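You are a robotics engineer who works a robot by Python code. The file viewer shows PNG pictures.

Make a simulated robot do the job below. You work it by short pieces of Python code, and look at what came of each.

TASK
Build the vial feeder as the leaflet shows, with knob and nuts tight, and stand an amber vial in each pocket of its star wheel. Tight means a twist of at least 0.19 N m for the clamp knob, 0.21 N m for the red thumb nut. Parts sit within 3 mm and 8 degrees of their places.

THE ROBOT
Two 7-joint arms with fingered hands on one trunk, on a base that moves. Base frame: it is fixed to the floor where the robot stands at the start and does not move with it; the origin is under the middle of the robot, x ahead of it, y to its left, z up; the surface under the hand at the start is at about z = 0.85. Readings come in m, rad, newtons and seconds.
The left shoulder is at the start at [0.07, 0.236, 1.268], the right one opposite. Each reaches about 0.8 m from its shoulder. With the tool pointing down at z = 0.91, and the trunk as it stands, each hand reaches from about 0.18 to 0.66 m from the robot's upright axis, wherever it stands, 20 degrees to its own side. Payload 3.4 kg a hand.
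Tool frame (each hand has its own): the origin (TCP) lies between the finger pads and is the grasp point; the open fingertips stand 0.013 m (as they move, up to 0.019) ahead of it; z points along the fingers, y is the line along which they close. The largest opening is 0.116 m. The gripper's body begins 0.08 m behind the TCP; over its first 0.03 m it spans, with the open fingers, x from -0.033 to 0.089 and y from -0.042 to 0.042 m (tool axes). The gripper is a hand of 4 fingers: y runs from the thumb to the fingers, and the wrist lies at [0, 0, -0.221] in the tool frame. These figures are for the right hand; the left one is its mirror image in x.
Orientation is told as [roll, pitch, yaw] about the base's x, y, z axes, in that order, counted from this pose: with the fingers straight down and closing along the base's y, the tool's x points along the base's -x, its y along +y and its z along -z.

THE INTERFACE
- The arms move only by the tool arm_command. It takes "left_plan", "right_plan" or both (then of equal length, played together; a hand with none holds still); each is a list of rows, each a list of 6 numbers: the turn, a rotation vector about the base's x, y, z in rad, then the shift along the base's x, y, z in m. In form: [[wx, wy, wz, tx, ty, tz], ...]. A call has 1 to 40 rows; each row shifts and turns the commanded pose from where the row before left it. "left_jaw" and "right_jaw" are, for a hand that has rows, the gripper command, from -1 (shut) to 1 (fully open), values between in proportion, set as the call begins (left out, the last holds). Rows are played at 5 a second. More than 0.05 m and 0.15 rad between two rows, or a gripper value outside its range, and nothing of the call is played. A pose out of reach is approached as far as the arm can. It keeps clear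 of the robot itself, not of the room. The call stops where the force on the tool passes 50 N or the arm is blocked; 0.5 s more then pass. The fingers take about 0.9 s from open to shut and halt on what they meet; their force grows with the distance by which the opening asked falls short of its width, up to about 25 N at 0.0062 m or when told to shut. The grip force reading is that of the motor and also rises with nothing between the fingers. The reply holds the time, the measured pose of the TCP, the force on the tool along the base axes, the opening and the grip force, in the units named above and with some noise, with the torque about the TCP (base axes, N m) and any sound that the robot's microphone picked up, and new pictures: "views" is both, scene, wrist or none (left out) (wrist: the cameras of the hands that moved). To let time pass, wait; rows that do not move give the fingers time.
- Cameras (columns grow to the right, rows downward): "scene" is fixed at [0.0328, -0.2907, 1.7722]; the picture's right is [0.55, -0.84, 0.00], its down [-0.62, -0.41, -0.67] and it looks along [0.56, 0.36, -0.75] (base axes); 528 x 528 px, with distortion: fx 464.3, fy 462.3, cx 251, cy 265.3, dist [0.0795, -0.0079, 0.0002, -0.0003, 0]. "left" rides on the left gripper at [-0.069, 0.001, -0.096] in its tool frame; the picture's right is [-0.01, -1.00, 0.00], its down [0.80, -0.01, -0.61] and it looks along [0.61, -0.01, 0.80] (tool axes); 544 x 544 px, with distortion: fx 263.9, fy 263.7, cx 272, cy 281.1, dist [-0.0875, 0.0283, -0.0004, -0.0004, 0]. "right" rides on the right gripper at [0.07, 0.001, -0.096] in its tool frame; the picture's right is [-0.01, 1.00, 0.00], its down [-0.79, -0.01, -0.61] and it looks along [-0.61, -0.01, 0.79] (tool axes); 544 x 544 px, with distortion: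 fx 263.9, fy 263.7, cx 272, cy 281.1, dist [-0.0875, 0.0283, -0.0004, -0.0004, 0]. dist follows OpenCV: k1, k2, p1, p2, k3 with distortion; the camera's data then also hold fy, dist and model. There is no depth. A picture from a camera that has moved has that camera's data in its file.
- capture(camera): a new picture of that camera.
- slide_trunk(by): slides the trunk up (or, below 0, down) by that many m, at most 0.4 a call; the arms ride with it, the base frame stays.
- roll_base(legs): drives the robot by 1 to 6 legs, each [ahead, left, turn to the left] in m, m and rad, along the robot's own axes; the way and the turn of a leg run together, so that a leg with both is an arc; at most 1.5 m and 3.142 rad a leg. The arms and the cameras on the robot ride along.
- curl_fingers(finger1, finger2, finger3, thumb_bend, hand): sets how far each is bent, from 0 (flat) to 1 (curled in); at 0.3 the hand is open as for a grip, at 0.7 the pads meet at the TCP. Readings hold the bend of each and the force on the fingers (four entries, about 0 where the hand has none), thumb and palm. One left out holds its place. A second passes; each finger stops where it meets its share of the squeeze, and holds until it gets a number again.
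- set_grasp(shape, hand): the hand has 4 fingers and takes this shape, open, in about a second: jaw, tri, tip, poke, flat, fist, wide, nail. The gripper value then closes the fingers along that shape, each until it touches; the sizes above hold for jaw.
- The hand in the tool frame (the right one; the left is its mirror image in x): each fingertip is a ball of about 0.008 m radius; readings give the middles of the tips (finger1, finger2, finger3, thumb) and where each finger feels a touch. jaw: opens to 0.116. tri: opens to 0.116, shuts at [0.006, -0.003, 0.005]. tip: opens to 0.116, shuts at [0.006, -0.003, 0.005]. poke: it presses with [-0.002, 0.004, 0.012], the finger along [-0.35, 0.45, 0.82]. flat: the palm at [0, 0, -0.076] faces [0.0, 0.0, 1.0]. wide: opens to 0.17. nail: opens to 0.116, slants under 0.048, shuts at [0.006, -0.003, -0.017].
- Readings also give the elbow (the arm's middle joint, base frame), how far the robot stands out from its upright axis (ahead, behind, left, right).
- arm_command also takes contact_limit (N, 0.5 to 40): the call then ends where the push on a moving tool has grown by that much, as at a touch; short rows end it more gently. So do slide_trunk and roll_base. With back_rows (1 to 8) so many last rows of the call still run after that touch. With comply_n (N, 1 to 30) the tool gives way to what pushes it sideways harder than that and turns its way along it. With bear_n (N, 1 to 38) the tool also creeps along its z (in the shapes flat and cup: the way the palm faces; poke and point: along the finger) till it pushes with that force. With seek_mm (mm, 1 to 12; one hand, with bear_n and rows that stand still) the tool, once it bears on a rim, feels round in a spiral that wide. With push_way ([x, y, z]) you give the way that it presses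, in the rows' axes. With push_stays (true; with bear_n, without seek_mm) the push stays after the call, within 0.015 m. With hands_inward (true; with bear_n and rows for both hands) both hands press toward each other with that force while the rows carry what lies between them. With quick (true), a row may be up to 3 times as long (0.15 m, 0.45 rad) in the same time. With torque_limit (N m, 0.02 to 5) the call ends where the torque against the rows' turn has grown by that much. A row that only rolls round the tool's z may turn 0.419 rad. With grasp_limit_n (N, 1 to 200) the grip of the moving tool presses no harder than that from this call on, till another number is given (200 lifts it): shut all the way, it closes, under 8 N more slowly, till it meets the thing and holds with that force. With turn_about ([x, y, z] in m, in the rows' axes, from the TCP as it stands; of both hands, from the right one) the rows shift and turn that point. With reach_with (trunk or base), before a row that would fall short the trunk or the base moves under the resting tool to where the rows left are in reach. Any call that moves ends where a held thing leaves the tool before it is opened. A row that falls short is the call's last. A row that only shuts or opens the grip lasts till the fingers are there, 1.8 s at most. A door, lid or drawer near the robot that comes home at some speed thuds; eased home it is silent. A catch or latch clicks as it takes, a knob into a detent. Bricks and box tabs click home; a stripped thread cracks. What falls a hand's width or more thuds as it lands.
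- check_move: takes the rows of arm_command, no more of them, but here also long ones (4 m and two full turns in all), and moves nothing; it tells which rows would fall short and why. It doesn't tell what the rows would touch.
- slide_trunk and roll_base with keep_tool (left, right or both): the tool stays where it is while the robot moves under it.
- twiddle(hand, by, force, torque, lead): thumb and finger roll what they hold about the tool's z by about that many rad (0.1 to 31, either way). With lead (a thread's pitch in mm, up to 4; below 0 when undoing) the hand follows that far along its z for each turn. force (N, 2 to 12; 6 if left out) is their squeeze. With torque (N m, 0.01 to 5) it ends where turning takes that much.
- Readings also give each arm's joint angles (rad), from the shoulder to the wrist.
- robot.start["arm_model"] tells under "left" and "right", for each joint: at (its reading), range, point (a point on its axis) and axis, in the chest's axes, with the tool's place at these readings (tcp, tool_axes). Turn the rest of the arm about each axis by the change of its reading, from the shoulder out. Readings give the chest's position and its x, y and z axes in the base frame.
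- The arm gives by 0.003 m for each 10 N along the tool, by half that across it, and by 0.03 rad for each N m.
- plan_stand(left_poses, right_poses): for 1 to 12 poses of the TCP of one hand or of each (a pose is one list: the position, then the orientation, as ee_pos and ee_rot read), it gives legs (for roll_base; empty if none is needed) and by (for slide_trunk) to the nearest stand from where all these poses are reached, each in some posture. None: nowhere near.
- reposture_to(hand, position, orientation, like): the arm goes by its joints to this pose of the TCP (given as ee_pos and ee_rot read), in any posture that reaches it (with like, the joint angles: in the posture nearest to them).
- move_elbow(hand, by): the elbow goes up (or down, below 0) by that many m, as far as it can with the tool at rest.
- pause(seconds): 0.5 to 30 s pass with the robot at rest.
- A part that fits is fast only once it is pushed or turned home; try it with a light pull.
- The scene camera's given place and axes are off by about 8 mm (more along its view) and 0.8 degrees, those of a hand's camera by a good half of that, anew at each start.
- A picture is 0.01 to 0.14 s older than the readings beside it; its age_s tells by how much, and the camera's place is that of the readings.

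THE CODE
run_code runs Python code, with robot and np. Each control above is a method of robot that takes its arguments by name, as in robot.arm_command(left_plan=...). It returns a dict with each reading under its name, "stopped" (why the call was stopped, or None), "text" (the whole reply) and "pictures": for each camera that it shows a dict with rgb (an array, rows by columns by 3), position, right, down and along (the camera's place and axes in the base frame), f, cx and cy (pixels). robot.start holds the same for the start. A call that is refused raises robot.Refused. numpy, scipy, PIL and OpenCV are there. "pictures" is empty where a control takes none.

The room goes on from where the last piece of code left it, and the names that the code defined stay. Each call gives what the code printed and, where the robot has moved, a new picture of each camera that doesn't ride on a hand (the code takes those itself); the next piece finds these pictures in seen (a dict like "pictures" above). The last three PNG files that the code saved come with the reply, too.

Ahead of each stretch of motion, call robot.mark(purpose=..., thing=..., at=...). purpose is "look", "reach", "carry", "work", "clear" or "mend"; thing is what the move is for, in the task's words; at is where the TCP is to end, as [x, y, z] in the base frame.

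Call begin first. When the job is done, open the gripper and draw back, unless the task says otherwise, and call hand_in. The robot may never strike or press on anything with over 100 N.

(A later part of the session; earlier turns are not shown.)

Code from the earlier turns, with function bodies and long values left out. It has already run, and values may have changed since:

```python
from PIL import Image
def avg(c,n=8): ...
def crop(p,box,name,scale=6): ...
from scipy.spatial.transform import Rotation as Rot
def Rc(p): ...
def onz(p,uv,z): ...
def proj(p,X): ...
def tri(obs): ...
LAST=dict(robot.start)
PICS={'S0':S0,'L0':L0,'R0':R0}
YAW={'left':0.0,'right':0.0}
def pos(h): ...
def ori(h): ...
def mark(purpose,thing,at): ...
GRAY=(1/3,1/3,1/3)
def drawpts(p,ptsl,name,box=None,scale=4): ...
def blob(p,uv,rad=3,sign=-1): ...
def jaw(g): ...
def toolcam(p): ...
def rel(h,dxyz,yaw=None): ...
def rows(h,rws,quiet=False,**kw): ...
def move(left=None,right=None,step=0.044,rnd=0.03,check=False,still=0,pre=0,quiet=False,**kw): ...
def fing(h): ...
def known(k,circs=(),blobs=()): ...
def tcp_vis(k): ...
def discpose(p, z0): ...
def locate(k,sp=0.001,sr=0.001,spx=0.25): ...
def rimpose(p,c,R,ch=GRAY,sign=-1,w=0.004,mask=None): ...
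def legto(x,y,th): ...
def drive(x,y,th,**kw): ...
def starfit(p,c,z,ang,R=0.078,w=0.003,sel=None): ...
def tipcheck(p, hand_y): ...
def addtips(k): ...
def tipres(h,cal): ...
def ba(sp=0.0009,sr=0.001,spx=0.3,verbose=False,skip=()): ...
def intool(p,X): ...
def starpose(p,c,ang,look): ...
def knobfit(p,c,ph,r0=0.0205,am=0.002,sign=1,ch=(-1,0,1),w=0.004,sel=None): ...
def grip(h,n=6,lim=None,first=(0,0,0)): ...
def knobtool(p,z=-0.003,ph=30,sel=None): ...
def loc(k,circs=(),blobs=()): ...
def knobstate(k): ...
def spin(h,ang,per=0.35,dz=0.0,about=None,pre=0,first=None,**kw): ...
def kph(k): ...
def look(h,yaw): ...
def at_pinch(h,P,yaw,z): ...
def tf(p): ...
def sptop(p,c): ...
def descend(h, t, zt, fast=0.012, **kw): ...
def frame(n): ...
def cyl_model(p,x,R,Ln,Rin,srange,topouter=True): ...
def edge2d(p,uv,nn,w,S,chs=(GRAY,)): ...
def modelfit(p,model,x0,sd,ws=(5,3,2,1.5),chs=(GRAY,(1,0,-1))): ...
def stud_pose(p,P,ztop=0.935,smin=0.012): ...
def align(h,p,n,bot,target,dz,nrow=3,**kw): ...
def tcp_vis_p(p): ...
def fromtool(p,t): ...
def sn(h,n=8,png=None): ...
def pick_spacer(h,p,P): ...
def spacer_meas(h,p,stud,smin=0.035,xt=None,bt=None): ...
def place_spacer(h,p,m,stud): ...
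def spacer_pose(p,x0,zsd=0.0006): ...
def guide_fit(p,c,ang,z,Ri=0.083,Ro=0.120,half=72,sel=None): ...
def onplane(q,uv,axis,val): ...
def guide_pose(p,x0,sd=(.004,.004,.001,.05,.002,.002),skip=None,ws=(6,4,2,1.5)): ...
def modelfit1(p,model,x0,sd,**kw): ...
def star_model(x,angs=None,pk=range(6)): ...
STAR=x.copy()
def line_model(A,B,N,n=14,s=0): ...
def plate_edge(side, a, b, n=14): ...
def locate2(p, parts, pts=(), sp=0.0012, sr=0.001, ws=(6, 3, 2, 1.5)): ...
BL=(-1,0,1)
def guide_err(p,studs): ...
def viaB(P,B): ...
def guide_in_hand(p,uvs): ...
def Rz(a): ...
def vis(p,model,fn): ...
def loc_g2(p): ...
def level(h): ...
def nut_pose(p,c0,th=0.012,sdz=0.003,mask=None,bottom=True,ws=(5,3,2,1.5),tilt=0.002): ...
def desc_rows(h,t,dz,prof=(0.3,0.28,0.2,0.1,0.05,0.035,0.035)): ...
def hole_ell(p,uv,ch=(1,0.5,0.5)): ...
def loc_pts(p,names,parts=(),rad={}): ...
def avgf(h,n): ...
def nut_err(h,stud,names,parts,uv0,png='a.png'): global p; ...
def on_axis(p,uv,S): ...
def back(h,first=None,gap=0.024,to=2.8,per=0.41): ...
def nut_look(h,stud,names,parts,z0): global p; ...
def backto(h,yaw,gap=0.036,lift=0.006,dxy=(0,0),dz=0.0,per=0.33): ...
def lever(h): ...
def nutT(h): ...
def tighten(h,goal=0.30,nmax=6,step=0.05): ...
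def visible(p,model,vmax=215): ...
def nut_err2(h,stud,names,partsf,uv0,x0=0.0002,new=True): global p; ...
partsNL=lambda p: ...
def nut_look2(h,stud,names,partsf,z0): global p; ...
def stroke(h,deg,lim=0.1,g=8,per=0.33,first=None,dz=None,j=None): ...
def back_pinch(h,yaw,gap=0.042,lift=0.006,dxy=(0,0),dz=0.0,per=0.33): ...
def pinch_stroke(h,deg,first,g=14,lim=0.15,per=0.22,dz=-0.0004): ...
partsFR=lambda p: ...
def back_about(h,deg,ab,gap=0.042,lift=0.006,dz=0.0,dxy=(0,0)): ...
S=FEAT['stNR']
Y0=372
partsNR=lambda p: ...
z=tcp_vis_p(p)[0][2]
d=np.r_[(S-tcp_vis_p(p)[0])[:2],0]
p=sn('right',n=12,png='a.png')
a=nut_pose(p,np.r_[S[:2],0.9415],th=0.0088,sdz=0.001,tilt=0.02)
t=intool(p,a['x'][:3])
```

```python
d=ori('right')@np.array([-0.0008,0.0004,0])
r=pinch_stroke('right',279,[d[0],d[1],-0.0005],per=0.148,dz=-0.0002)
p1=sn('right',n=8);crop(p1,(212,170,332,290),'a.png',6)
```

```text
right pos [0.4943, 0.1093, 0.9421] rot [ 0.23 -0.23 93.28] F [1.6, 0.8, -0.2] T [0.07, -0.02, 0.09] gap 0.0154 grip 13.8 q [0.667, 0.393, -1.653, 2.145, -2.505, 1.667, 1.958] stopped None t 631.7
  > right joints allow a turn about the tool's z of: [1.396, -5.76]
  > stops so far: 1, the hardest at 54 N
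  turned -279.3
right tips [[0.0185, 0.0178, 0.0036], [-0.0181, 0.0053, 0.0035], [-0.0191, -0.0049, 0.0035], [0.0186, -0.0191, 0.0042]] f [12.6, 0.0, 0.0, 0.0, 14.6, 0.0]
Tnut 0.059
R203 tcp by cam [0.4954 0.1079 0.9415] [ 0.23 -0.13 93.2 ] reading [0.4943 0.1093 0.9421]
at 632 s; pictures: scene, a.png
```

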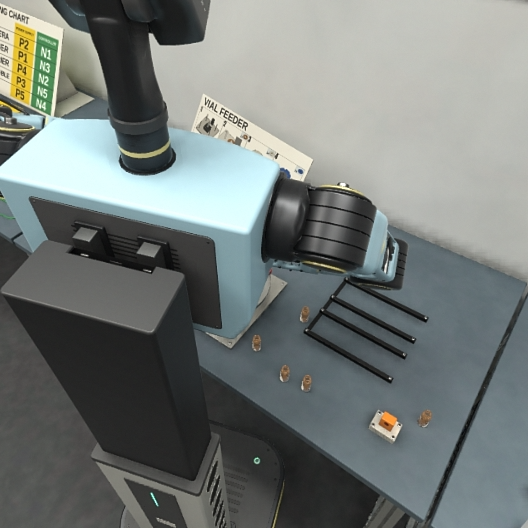

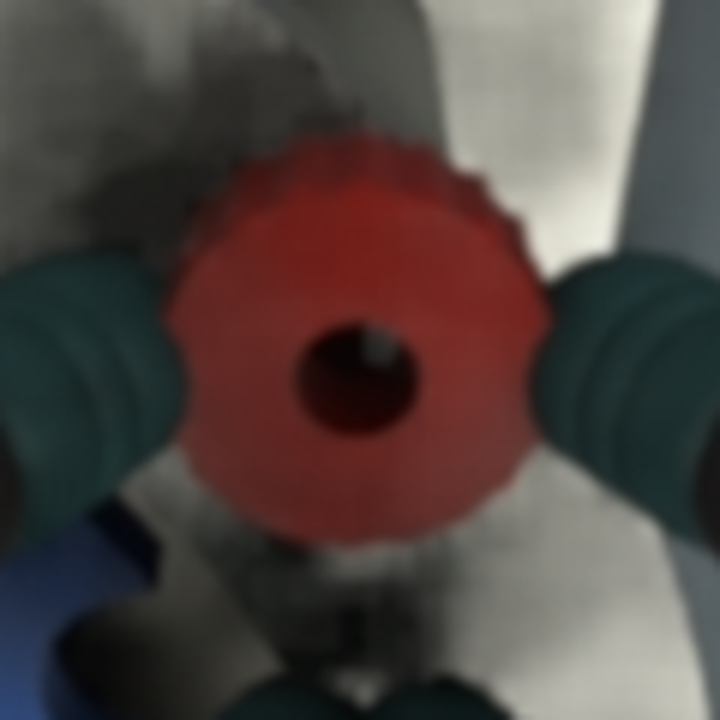

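```python
r=spin('right',-np.radians(48),per=0.12,about=lever('right'),torque_limit=0.13,contact_limit=16);fing('right');print('Tnut %.3f'%nutT('right'))
```

```text
right pos [0.5076, 0.1033, 0.9415] rot [ 0.06 -0.06 45.61] F [1.1, -0.7, -0.4] T [-0.03, -0.03, 0.05] gap 0.0159 grip 13.6 q [0.532, 0.428, -1.511, 2.145, -2.58, 1.721, 2.655] stopped None t 633.7
  > right joints allow a turn about the tool's z of: [0.524, -6.283]
  > stops so far: 1, the hardest at 54 N
  turned -47.7
right tips [[0.0185, 0.0178, 0.0036], [-0.0181, 0.0053, 0.0035], [-0.0191, -0.0049, 0.0035], [0.0186, -0.0191, 0.0042]] f [13.4, 0.0, 0.0, 0.0, 14.9, 0.0]
Tnut 0.026
at 634 s; pictures: scene
```

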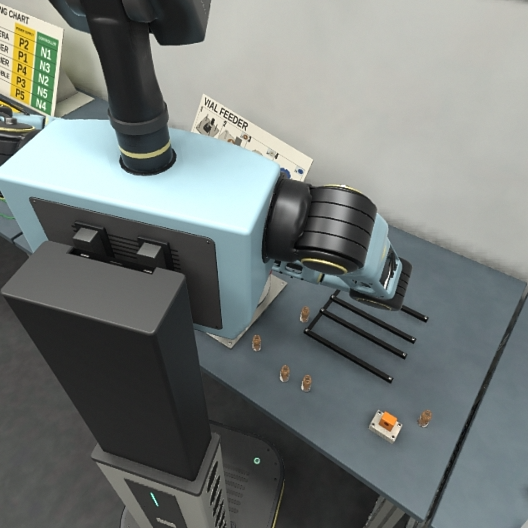

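```python
YAW['right']=np.degrees(LAST['right_ee_rot'][2])
back_about('right',170,lever('right'),dz=0.0004)
p=sn('right',n=12,png='a.png');E,U=loc_pts(p,[],[(visible(p,star_model(STAR,(220,70),pk=[1,2,3]),215),BL)])
a=nut_pose(p,np.r_[S[:2],0.9407],th=0.0088,sdz=0.001,tilt=0.02);t=intool(p,a['x'][:3]);print(a['x'],a['e'],t,intool(p,np.r_[S[:2],0.9407]));drawpts(p,[a['M'],E],'b.png',scale=2)
```

```text
right pos [0.4782, 0.077, 0.9425] rot [   0.     -0.17 -144.61] F [-0.2, -0.1, 0.7] T [-0.04, 0.01, -0.01] gap 0.0422 grip 0.2 q [1.208, 0.286, -2.131, 2.246, -2.276, 1.326, 0.241] stopped None t 639.7
  > right joints allow a turn about the tool's z of: [3.491, -3.491]
  > stops so far: 1, the hardest at 54 N
R204 tcp by cam [0.4788 0.0772 0.9427] [   0.04   -0.18 -144.55] reading [0.4782 0.077  0.9425]
locate2 [ 0.7   0.44  0.26  0.26  0.03 -2.4 ] n 49 res 0.05 [] tcp [0.4794 0.0778 0.9429]
[ 0.4957  0.0894  0.9404  0.008  -0.0157  0.0061] 0.10883983368733857 [ 0.02   -0.0001  0.0025] [ 0.0203 -0.0003  0.0022]
at 640 s; pictures: scene, a.png, b.png
```

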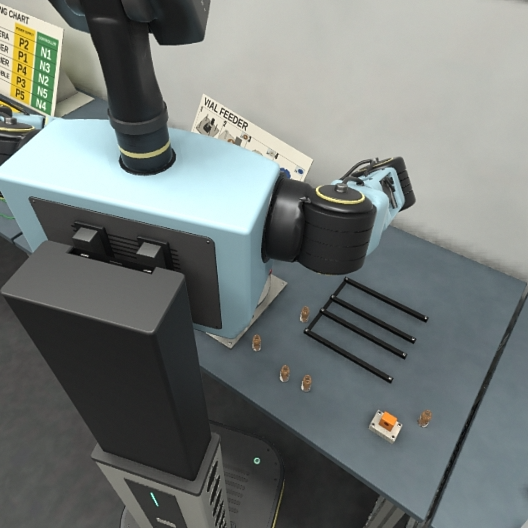

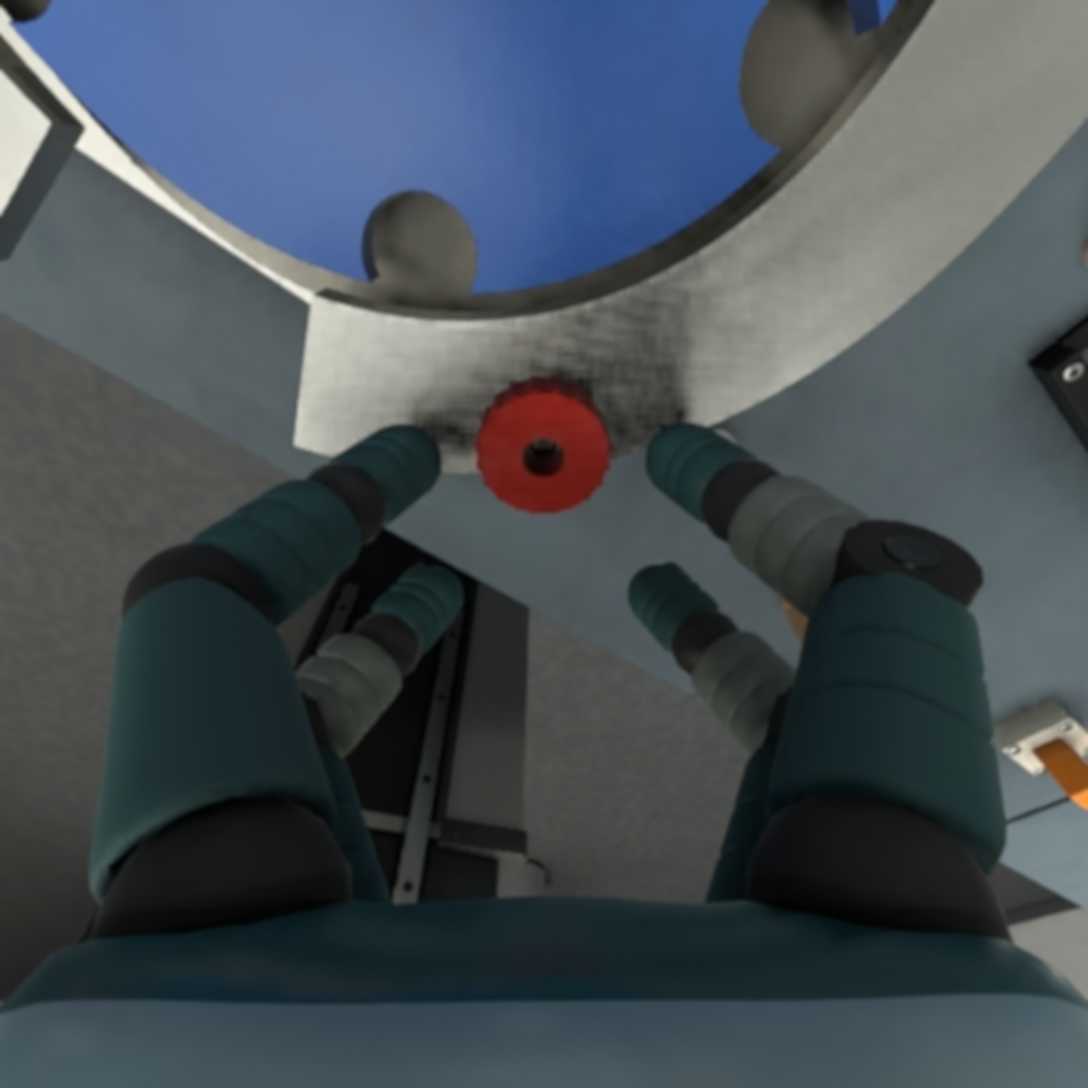

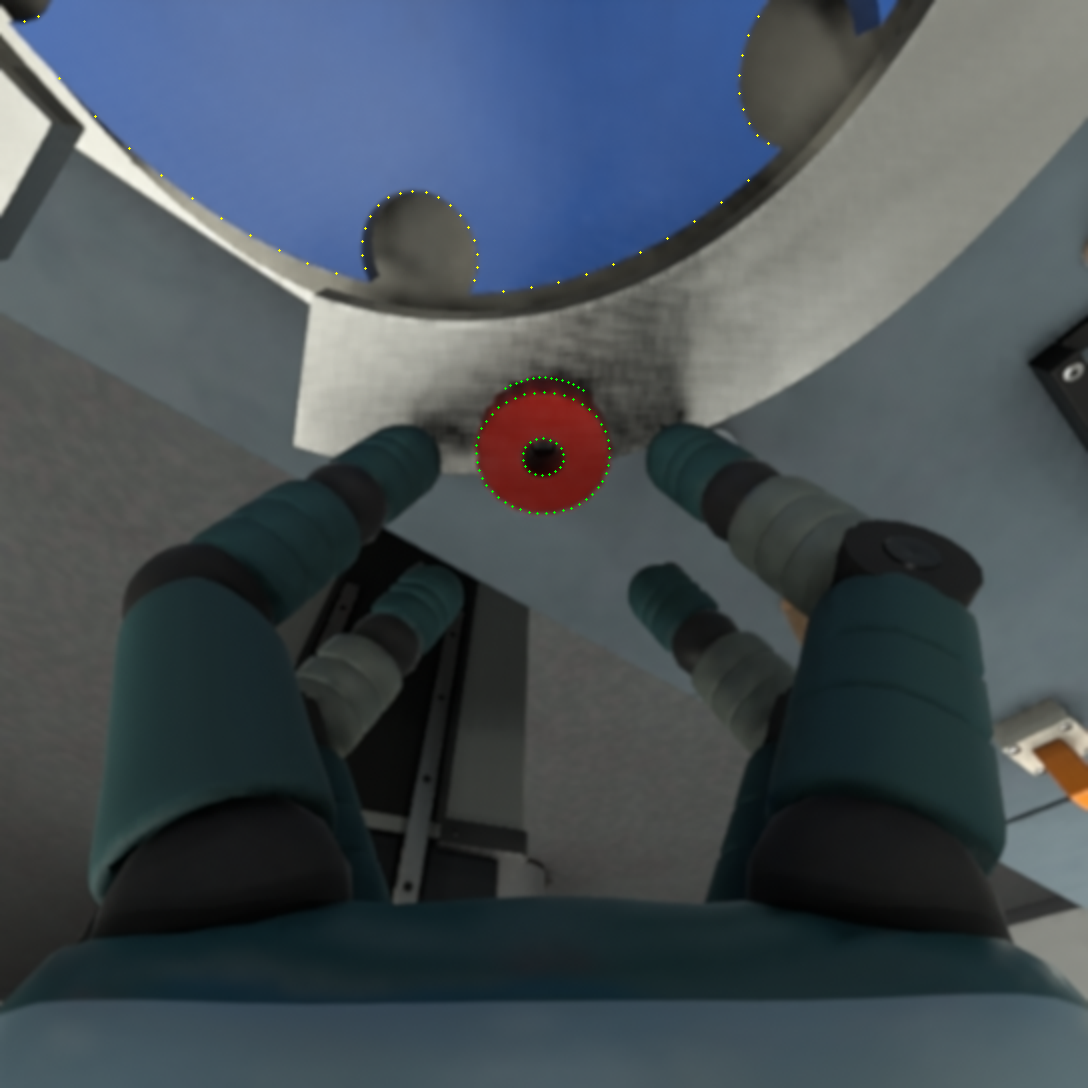

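```python
d=ori('right')@np.array([0.0011,0,0])
r=pinch_stroke('right',170,[d[0],d[1],-0.0009],per=0.148,dz=0)
p1=sn('right',n=8);crop(p1,(212,170,332,290),'a.png',6)
```

```text
right pos [0.482, 0.1043, 0.941] rot [  0.4   -0.17 134.76] F [-0.1, -0.6, -0.6] T [0.02, -0.03, 0.1] gap 0.0162 grip 14.0 q [0.866, 0.353, -1.84, 2.161, -2.395, 1.559, 1.401] stopped stopped in row 18 (right hand): the torque grew by the amount asked; the commanded pose is now the measured one t 644.0
  > right joints allow a turn about the tool's z of: [2.094, -5.061]
  > stops so far: 1, the hardest at 54 N
  > stopped in row 18 (right hand): the torque grew by the amount asked; the commanded pose is now the measured one
  turned -80.6
right tips [[0.0184, 0.0186, 0.0043], [-0.019, 0.0052, 0.0034], [-0.0195, -0.005, 0.0025], [0.018, -0.0178, 0.0038]] f [13.4, 0.0, 0.0, 0.0, 12.8, 0.0]
Tnut 0.109
R205 tcp by cam [0.4827 0.1034 0.9406] [  0.4   -0.13 134.76] reading [0.482  0.1043 0.941 ]
at 644 s; pictures: scene, a.png
```

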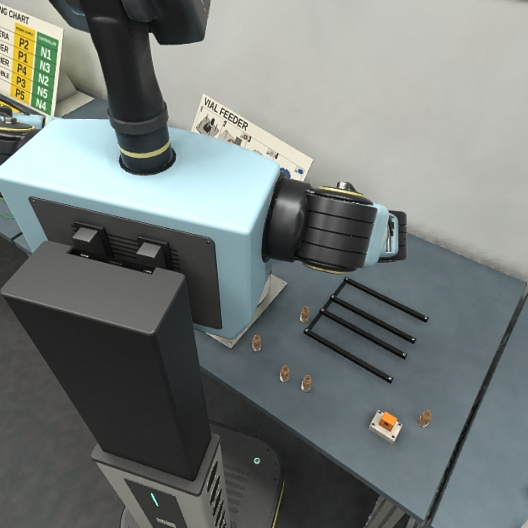

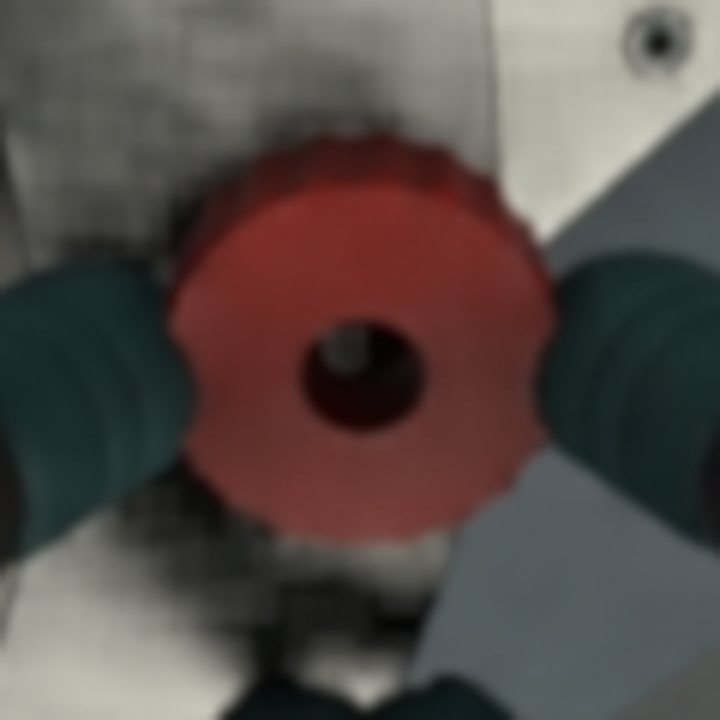

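```python
r=rows('right',[[0,0,0]],jaw=-1,grasp_limit_n=24,quiet=True);print(nutT('right'),LAST['right_grip_force'],LAST['right_ft_force'])
tighten('right',goal=0.31,nmax=6,step=0.11)
p2=sn('right',n=8);crop(p2,(212,170,332,290),'b.png',6);fing('right')
```

```text
0.0886510267427096 23.7 [1.1, -1.0, 1.0]
Tnut 0.224 T [-0.04, 0.0, 0.22] F [0.0, -0.3, 0.5] yaw 128.97 grip 23.7 [23.6, 0.0, 0.1, 0.0, 22.8, 0.0] None
Tnut 0.231 T [0.0, 0.02, 0.18] F [-1.9, -2.0, 0.2] yaw 122.67 grip 24.1 [24.7, 0.0, 0.0, 0.1, 22.0, 0.0] None
Tnut 0.299 T [0.01, 0.1, 0.24] F [-2.1, -2.8, -0.4] yaw 116.43 grip 24.0 [25.7, 0.0, 0.0, 0.0, 22.6, 0.0] None
Tnut 0.379 T [-0.01, 0.06, 0.36] F [-0.2, -2.3, 0.1] yaw 110.18 grip 24.2 [25.7, 0.1, 0.0, 0.0, 24.7, 0.0] None
R206 tcp by cam [0.4902 0.108  0.9401] [  0.12   0.01 110.22] reading [0.4892 0.1078 0.9404]
right tips [[0.0184, 0.0186, 0.0043], [-0.019, 0.0052, 0.0034], [-0.0195, -0.005, 0.0025], [0.0189, -0.018, 0.0038]] f [25.7, 0.1, 0.0, 0.0, 24.7, 0.0]
at 648 s; pictures: scene, b.png
```

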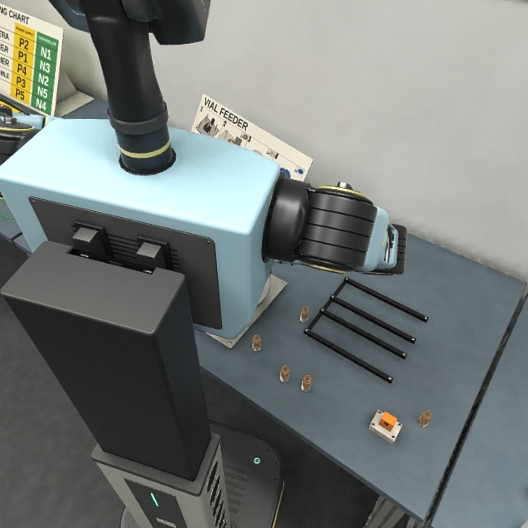

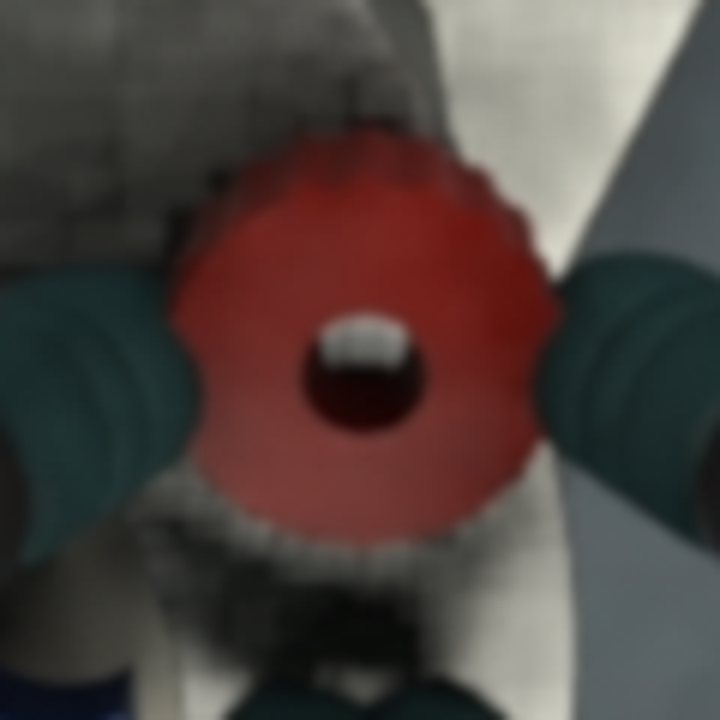

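```python
SX=np.array([0.483,-0.30,0.89])
c=[]
for k,v in PICS.items():
    if 'h' not in v: continue
    cc=(SX-v['position'])@Rc(v)
    if cc[2]>0.03:
        uv=proj(v,SX)[0]
        if 10<uv[0]<534 and 10<uv[1]<440:
            u,w=map(int,uv);px=v['rgb'][max(0,w-6):w+7,max(0,u-6):u+7].reshape(-1,3).astype(float)
            if ((px[:,0]>1.5*px[:,1])&(px[:,1]>1.5*px[:,2])).mean()>0.25: c.append((round(float(np.linalg.norm(cc)),3),k,u,w))
c.sort();print(c)
ims=[]
for d,k,u,v in c[:12]:
    s=int(264*0.06/d);ims.append(np.array(Image.fromarray(PICS[k]['rgb']).crop((u-s,v-s,u+s,v+s)).resize((380,380),Image.BICUBIC)))
while len(ims)%4: ims.append(np.zeros((380,380,3),'u1'))
Image.fromarray(np.vstack([np.hstack(ims[i:i+4]) for i in range(0,len(ims),4)])).save('a.png')
sc=avg('scene',16);crop(sc,(360,395,440,455),'b.png',12)
print([k for k in PICS if 'h' not in PICS[k]])
```

```text
[(0.134, 'R107', 410, 182), (0.158, 'R106', 387, 163), (0.158, 'Rs1', 387, 163), (0.181, 'R112', 283, 346), (0.201, 'R111', 278, 312), (0.201, 'Rs2', 278, 312), (0.233, 'R193', 181, 390), (0.392, 'R1', 182, 186), (0.435, 'R0', 101, 82), (0.445, 'R110', 510, 427), (0.486, 'R114', 24, 373), (0.492, 'R116', 52, 384), (0.494, 'R113', 33, 365)]
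['S0']
at 648 s; pictures: a.png, b.png
```

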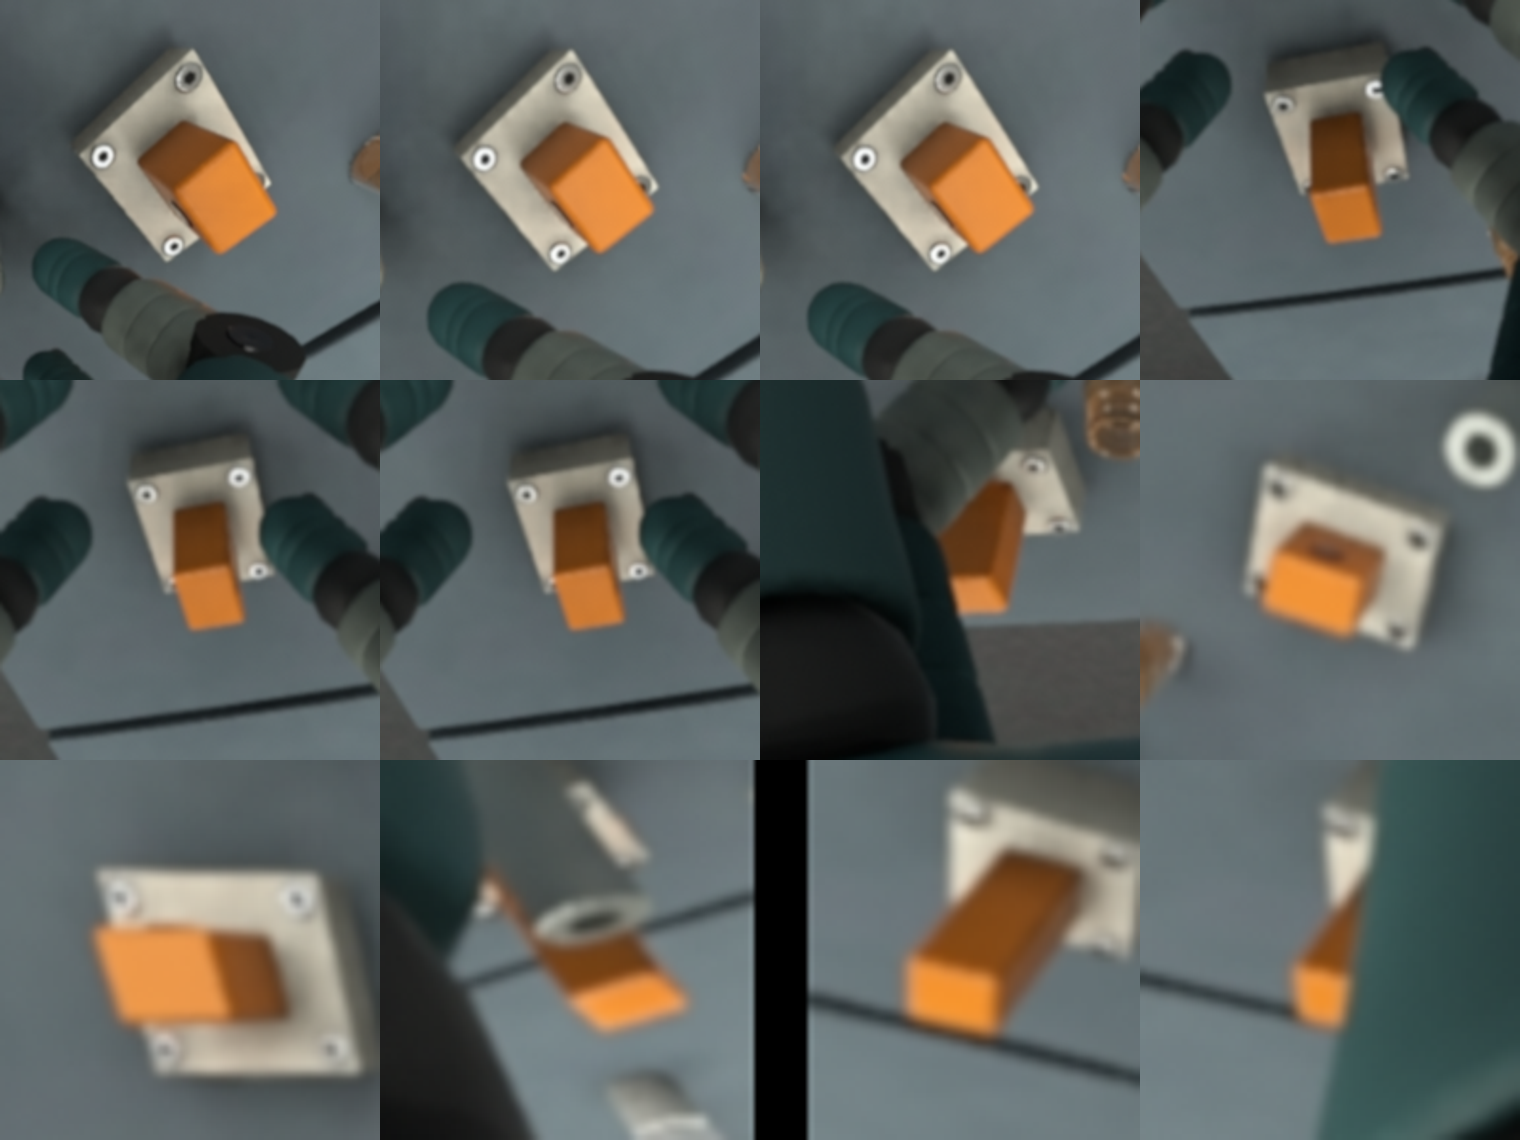

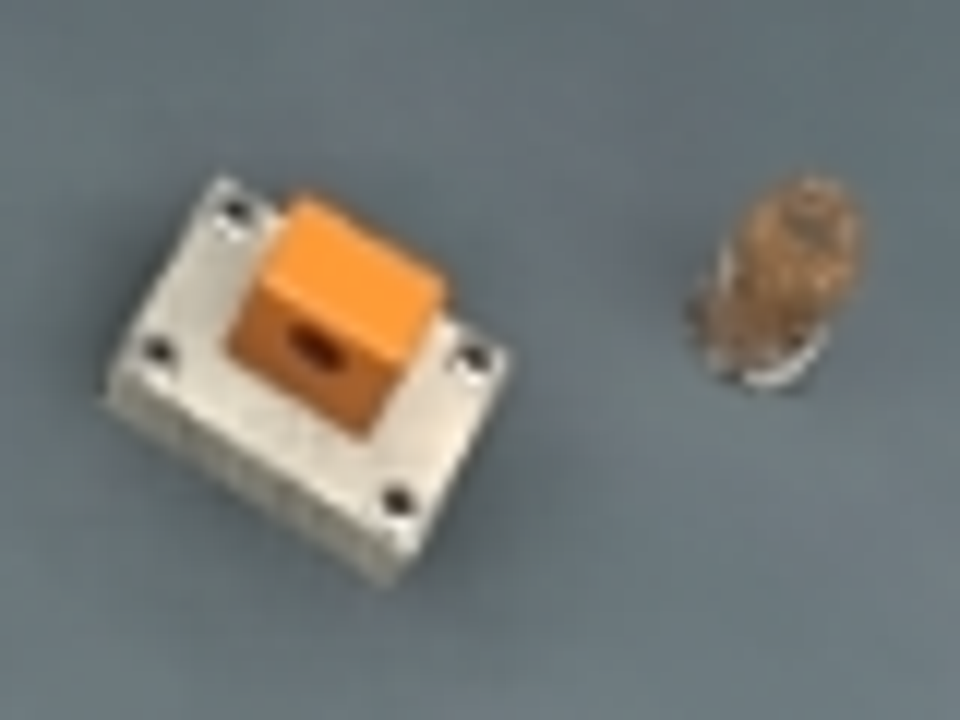

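```python
def cp(k,u,v,d,pts):
    s=int(264*0.06/d);f=2*s/380.
    return [(u-s+x*f-0.5,v-s+y*f-0.5) for x,y in pts]
# top corners picked in the sheet (cell coordinates)
o107=cp('R107',410,182,0.134,[(234,139),(279,211),(220,256),(174,186),(186,121),(138,163)])
o106=cp('R106',387,163,0.158,[(610-380,138),(657-380,210),(601-380,255),(553-380,184),(567-380,123),(521-380,165)])
o111=cp('R111',278,312,0.201,[(228,564-380),(246,622-380),(191,631-380),(174,572-380),(223,502-380),(174,508-380)])
for i in range(6):
    print(tri([(PICS['R107'],o107[i]),(PICS['R106'],o106[i]),(PICS['R111'],o111[i])]))
```

```text
(array([ 0.4958, -0.2922,  0.8979]), [array([0.8, 0.9]), array([-1. , -0.5]), array([ 0.2, -0. ])])
(array([ 0.4955, -0.3172,  0.8982]), [array([0.9, 0.5]), array([ 0.6, -0.2]), array([-0.6, -0.6])])
(array([ 0.478 , -0.3165,  0.8987]), [array([ 0.6, -0.1]), array([0.2, 0.1]), array([-0.4, -0.3])])
(array([ 0.4797, -0.291 ,  0.8979]), [array([0.9, 0.5]), array([-0.6, -0.2]), array([-0. , -0.1])])
(array([ 0.496 , -0.2934,  0.8673]), [array([-0.4,  0. ]), array([ 0.2, -0.1]), array([0.1, 0.1])])
(array([ 0.4793, -0.2938,  0.8646]), [array([-0.4, -0.6]), array([-0.1,  0.4]), array([0.2, 0.2])])
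at 648 s; pictures: none, as the robot has not moved
```

```python
YAW['right']=np.degrees(LAST['right_ee_rot'][2])
mark('clear','red thumb nut',list(pos('right')+[0,0,0.03]))
rows('right',[[0,0,0],[0,0,0.002],[0,0,0.012]],jaw=jaw(0.040),quiet=True)
SE=np.array([0.4872,-0.3042,0.898]);w=at_pinch('right',SE,87.6,0.928)
mark('reach','orange sensor',[w[0],w[1],0.896])
P=pos('right')
wps=[[P[0]+0.01,P[1]-0.005,0.98,108],[0.60,-0.04,0.975,100],[0.595,-0.24,0.965,92],[w[0],w[1],0.955,87.6],w]
move(right=wps,right_jaw=jaw(0.036),still=1,rnd=0.04)
p=sn('right',n=12,png='a.png')
```

```text
right pos [0.4866, -0.2857, 0.9282] rot [ 0.46 -0.06 88.01] F [-0.3, 0.4, -0.5] T [0.02, 0.03, 0.03] gap 0.0359 grip 0.0 q [0.728, 1.981, -2.121, 2.398, -2.719, 0.557, 1.304] stopped None t 654.6
  > right joints allow a turn about the tool's z of: [2.443, -4.538]
  > stops so far: 1, the hardest at 54 N
R207 tcp by cam [ 0.487  -0.2844  0.9261] [ 0.45  0.   87.95] reading [ 0.4866 -0.2857  0.9282]
at 655 s; pictures: scene, a.png
```

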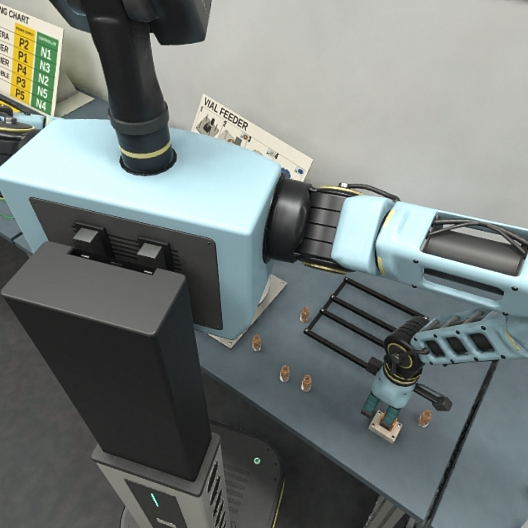

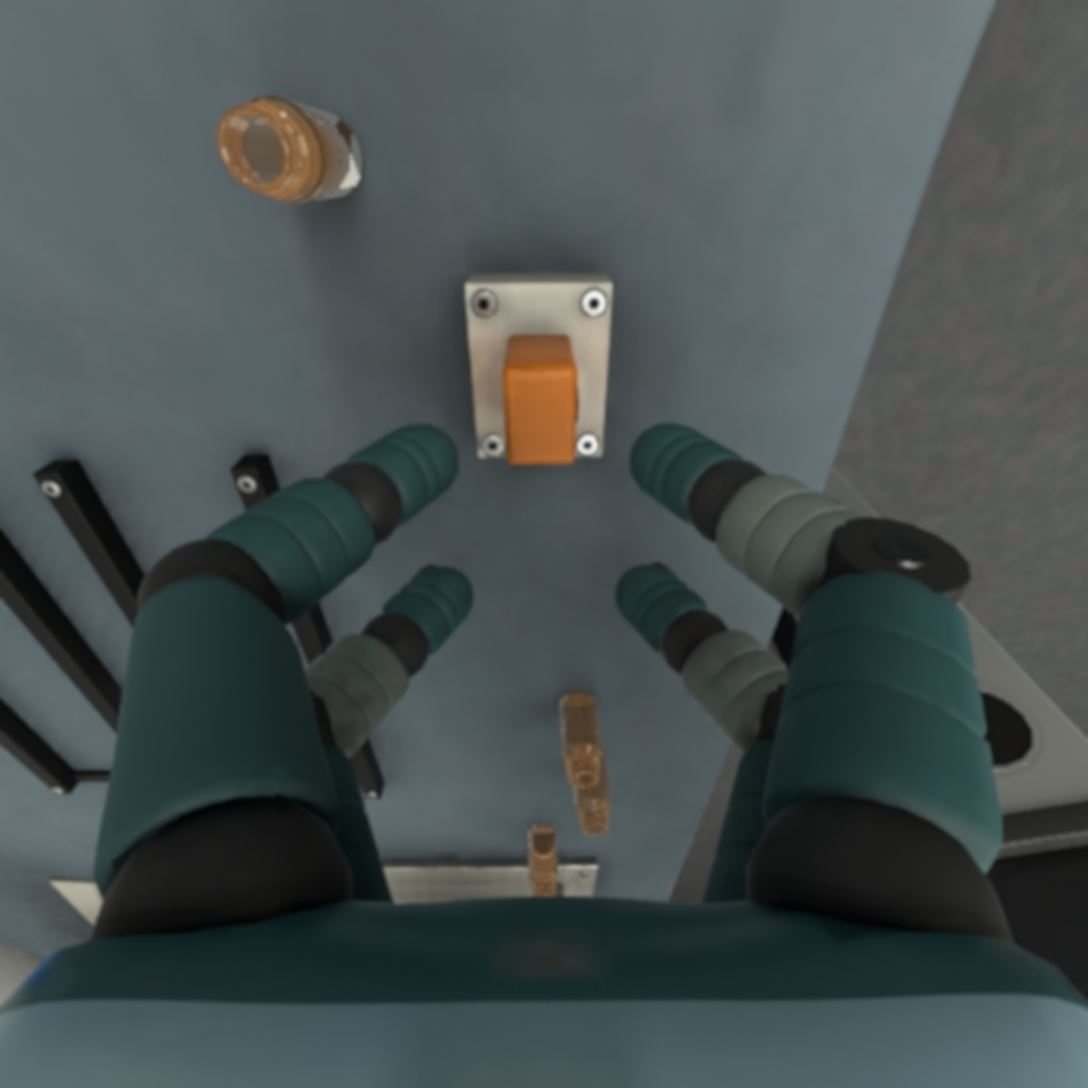

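```python
OR=(1,0,-1)
def box_model(p,c,Rm,dims,neartop=True,far=(0.15,0.85)):
    # Rm columns: a (look direction), b (to the left of it), n (up); c top centre; dims: length along a, width along b, height
    a,b,n=Rm.T;l,w,hh=dims;C=[];N=[];S_=[];rr=0.001
    for s in np.linspace(-0.4,0.4,12):
        for sg in (1,-1): C.append(c+s*l*a+sg*w/2*b-rr*n);N.append(sg*b);S_.append(-1)
    for s in np.linspace(-0.35,0.35,10):
        C.append(c+(l/2-0.1*rr)*a+s*w*b-0.5*rr*n);N.append(a);S_.append(-1)
        C.append(c-l/2*a+s*w*b-(hh-0.5*rr)*n);N.append(-a);S_.append(-1)
    for s in np.linspace(0.15,0.9,8):
        for sg in (1,-1): C.append(c-(l/2-rr)*a+sg*w/2*b-s*hh*n);N.append(sg*b);S_.append(-1)
    return np.array(C),np.array(N),np.array(S_)
def sensor_fit(p,x0,sd,ws=(5,3,2,1.5),keep=None):
    def Rm(x): return Rot.from_rotvec([x[4],x[5],0]).as_matrix()@Rz(np.degrees(x[3]))
    C0=box_model(p,np.array(x0[:3]),Rm(x0),x0[6:9])[0];k=np.ones(len(C0),bool) if keep is None else np.array([keep(*uv) for uv in proj(p,C0)])
    def m(x):
        C,N,S_=box_model(p,x[:3],Rm(x),x[6:9]);return C[k],N[k],S_[k]
    x,E,e,M=modelfit(p,m,x0,np.array(sd),ws=ws,chs=(OR,));return dict(x=x,E=E,e=e,M=M,R=Rm(x))
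s=sensor_fit(p,np.r_[SE,np.radians(87.6),0,0,0.026,0.017,0.032],[.003,.003,.0008,.03,1e-4,1e-4,.001,.001,.001],keep=lambda u,v:not(u>280 and 190<v<215))
print(s['x'],np.degrees(s['x'][3]),s['e'],intool(p,s['x'][:3]));drawpts(p,[s['M']],'a.png',box=(220,125,320,245),scale=8)
HS=[blob(p,uv,rad=3) for uv in [(242,151.3),(297,151),(246.3,222.5),(294.2,222.2)]]
HW=np.array([onz(p,uv,0.866) for uv in HS]);print(HW,HW.mean(0),np.degrees(np.arctan2(*(HW[2]+HW[3]-HW[0]-HW[1])[[1,0]])))
```

```text
[ 0.4868 -0.3021  0.898   1.5309  0.      0.      0.025   0.0173  0.0324] 87.71283804168249 0.04103585174773871 [ 0.0177 -0.0006  0.0281]
[[ 0.5014 -0.3236  0.866 ]
 [ 0.4709 -0.3224  0.866 ]
 [ 0.503  -0.281   0.866 ]
 [ 0.4726 -0.2798  0.866 ]] [ 0.487  -0.3017  0.866 ] 87.719432251245
at 655 s; pictures: a.png
```

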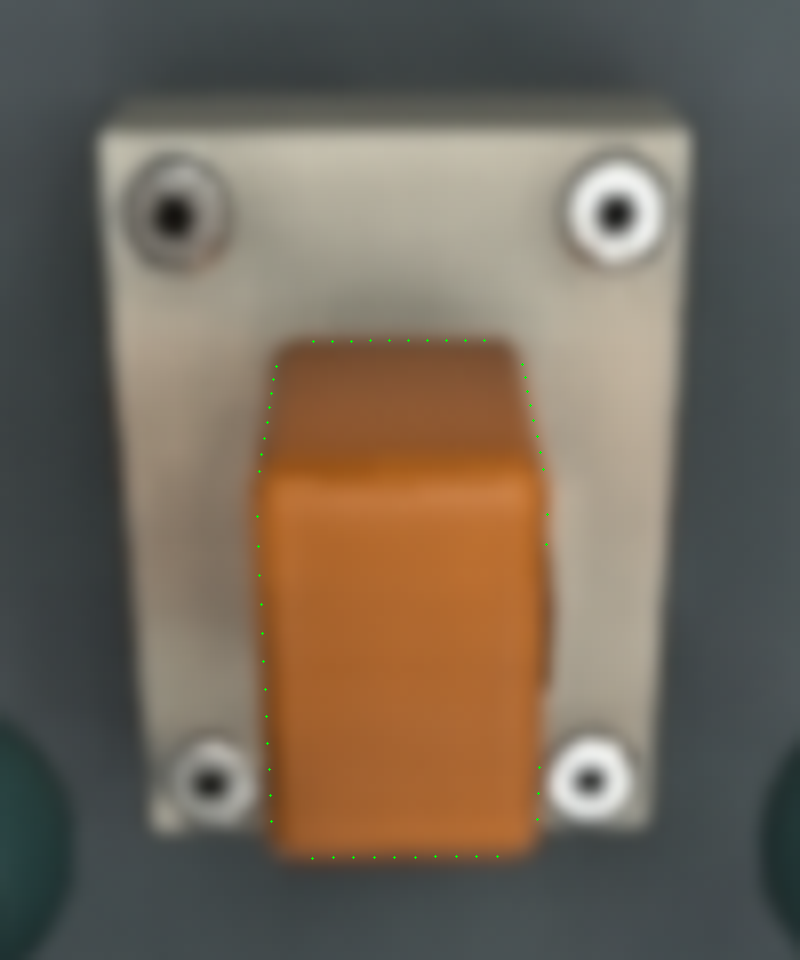

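```python
t=intool(p,s['x'][:3]);SD=[0.0255,0.0173,0.0324]
d=ori('right')@np.array([t[0]-0.0002-0.0186,t[1],0])
lv=level('right')
r=rows('right',[[lv[0],lv[1],np.radians(-0.25),d[0],d[1],-0.010],[0,0,-0.011],[0,0,-0.006],[0,0,-0.0025]])
p=sn('right',n=12)
t0,R_=tcp_vis_p(p)
s=sensor_fit(p,np.r_[0.4868,-0.3019,0.898,np.radians(87.7),0,0,SD],[.003,.003,.002,.03,1e-4,1e-4,1e-5,1e-5,1e-5],keep=lambda u,v:not(u>285 and 205<v<240))
print(s['x'],np.degrees(s['x'][3]),s['e'],intool(p,s['x'][:3]));drawpts(p,[s['M']],'a.png',box=(190,130,350,290),scale=6)
```

```text
right pos [0.4878, -0.2842, 0.8966] rot [-0.17  0.06 87.38] F [-0.8, 0.3, 0.3] T [0.0, -0.02, 0.02] gap 0.0359 grip 0.1 q [0.812, 1.855, -2.238, 2.302, -2.838, 0.557, 1.454] stopped None t 655.7
  > right joints allow a turn about the tool's z of: [1.92, -4.538]
  > stops so far: 1, the hardest at 54 N
R208 tcp by cam [ 0.488  -0.2852  0.8963] [-0.2   0.14 87.34] reading [ 0.4878 -0.2842  0.8966]
[ 0.4863 -0.3038  0.8965  1.5279  0.      0.      0.0255  0.0173  0.0324] 87.54391769424316 0.10753210483025805 [ 0.0187  0.0008 -0.0002]
at 656 s; pictures: scene, a.png
```

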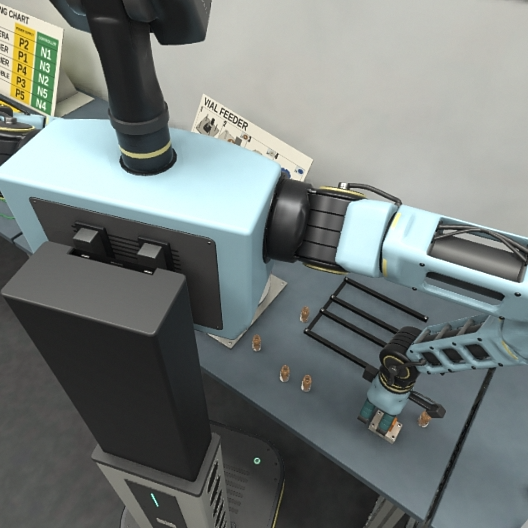

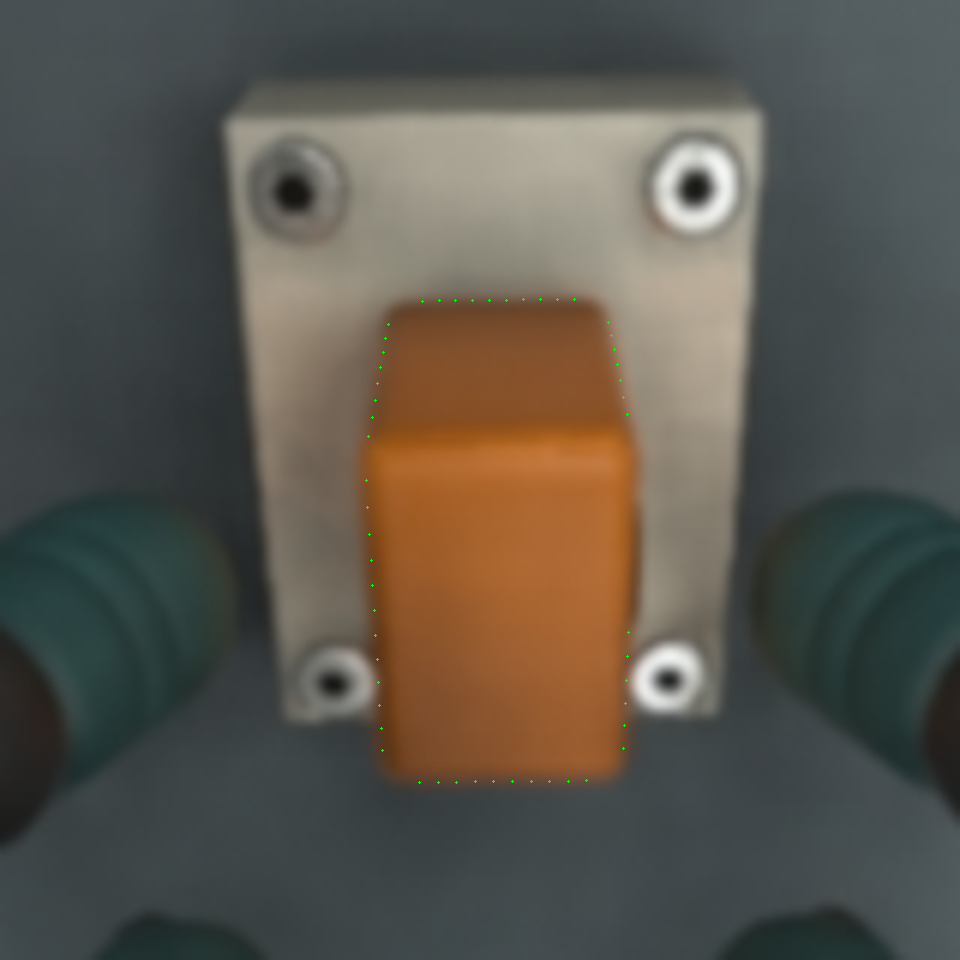

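```python
d=ori('right')@np.array([0,0.0007,0])
r=grip('right',n=7,lim=16,first=[d[0],d[1],-0.001])
pg=sn('right',n=12)
mark('carry','orange sensor',[0.688,0.177,0.944])
r=rows('right',[[0,0,0.002],[0,0,0.003],[0,0,0.005],[0,0,0.006],[0,0,0.006],[0,0,0.004]],contact_limit=14);fing('right')
p=sn('right',n=12);crop(pg,(190,130,350,290),'a.png',5);crop(p,(190,110,350,290),'b.png',5)
```

```text
right pos [0.487, -0.2828, 0.8959] rot [-0.17 -0.06 87.49] F [0.8, 0.0, -0.3] T [0.0, -0.04, 0.02] gap 0.0123 grip 16.8 q [0.815, 1.85, -2.243, 2.302, -2.845, 0.56, 1.463] stopped None t 657.8
  > right joints allow a turn about the tool's z of: [1.92, -4.363]
  > stops so far: 1, the hardest at 54 N
right tips [[0.0194, 0.0159, 0.0046], [-0.0195, 0.0052, 0.0014], [-0.019, -0.0056, 0.001], [0.0191, -0.0121, 0.004]] f [14.2, 0.0, 0.0, 0.0, 14.4, 0.0]
R209 tcp by cam [ 0.4895 -0.2825  0.8955] [-0.23  0.08 87.46] reading [ 0.487  -0.2828  0.8959]
right pos [0.4874, -0.2835, 0.9234] rot [-0.17  0.06 87.49] F [-0.4, 0.1, 0.2] T [0.02, 0.01, 0.01] gap 0.0123 grip 16.1 q [0.756, 1.965, -2.15, 2.395, -2.759, 0.569, 1.347] stopped None t 659.5
  > right joints allow a turn about the tool's z of: [2.269, -4.538]
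  > stops so far: 1, the hardest at 54 N
right tips [[0.0194, 0.0159, 0.0046], [-0.0195, 0.0052, 0.0014], [-0.019, -0.0056, 0.001], [0.0191, -0.0121, 0.004]] f [14.4, 0.0, 0.1, 0.0, 14.4, 0.1]
R210 tcp by cam [ 0.487  -0.2837  0.9239] [-0.13  0.07 87.55] reading [ 0.4874 -0.2835  0.9234]
at 660 s; pictures: scene, a.png, b.png
```

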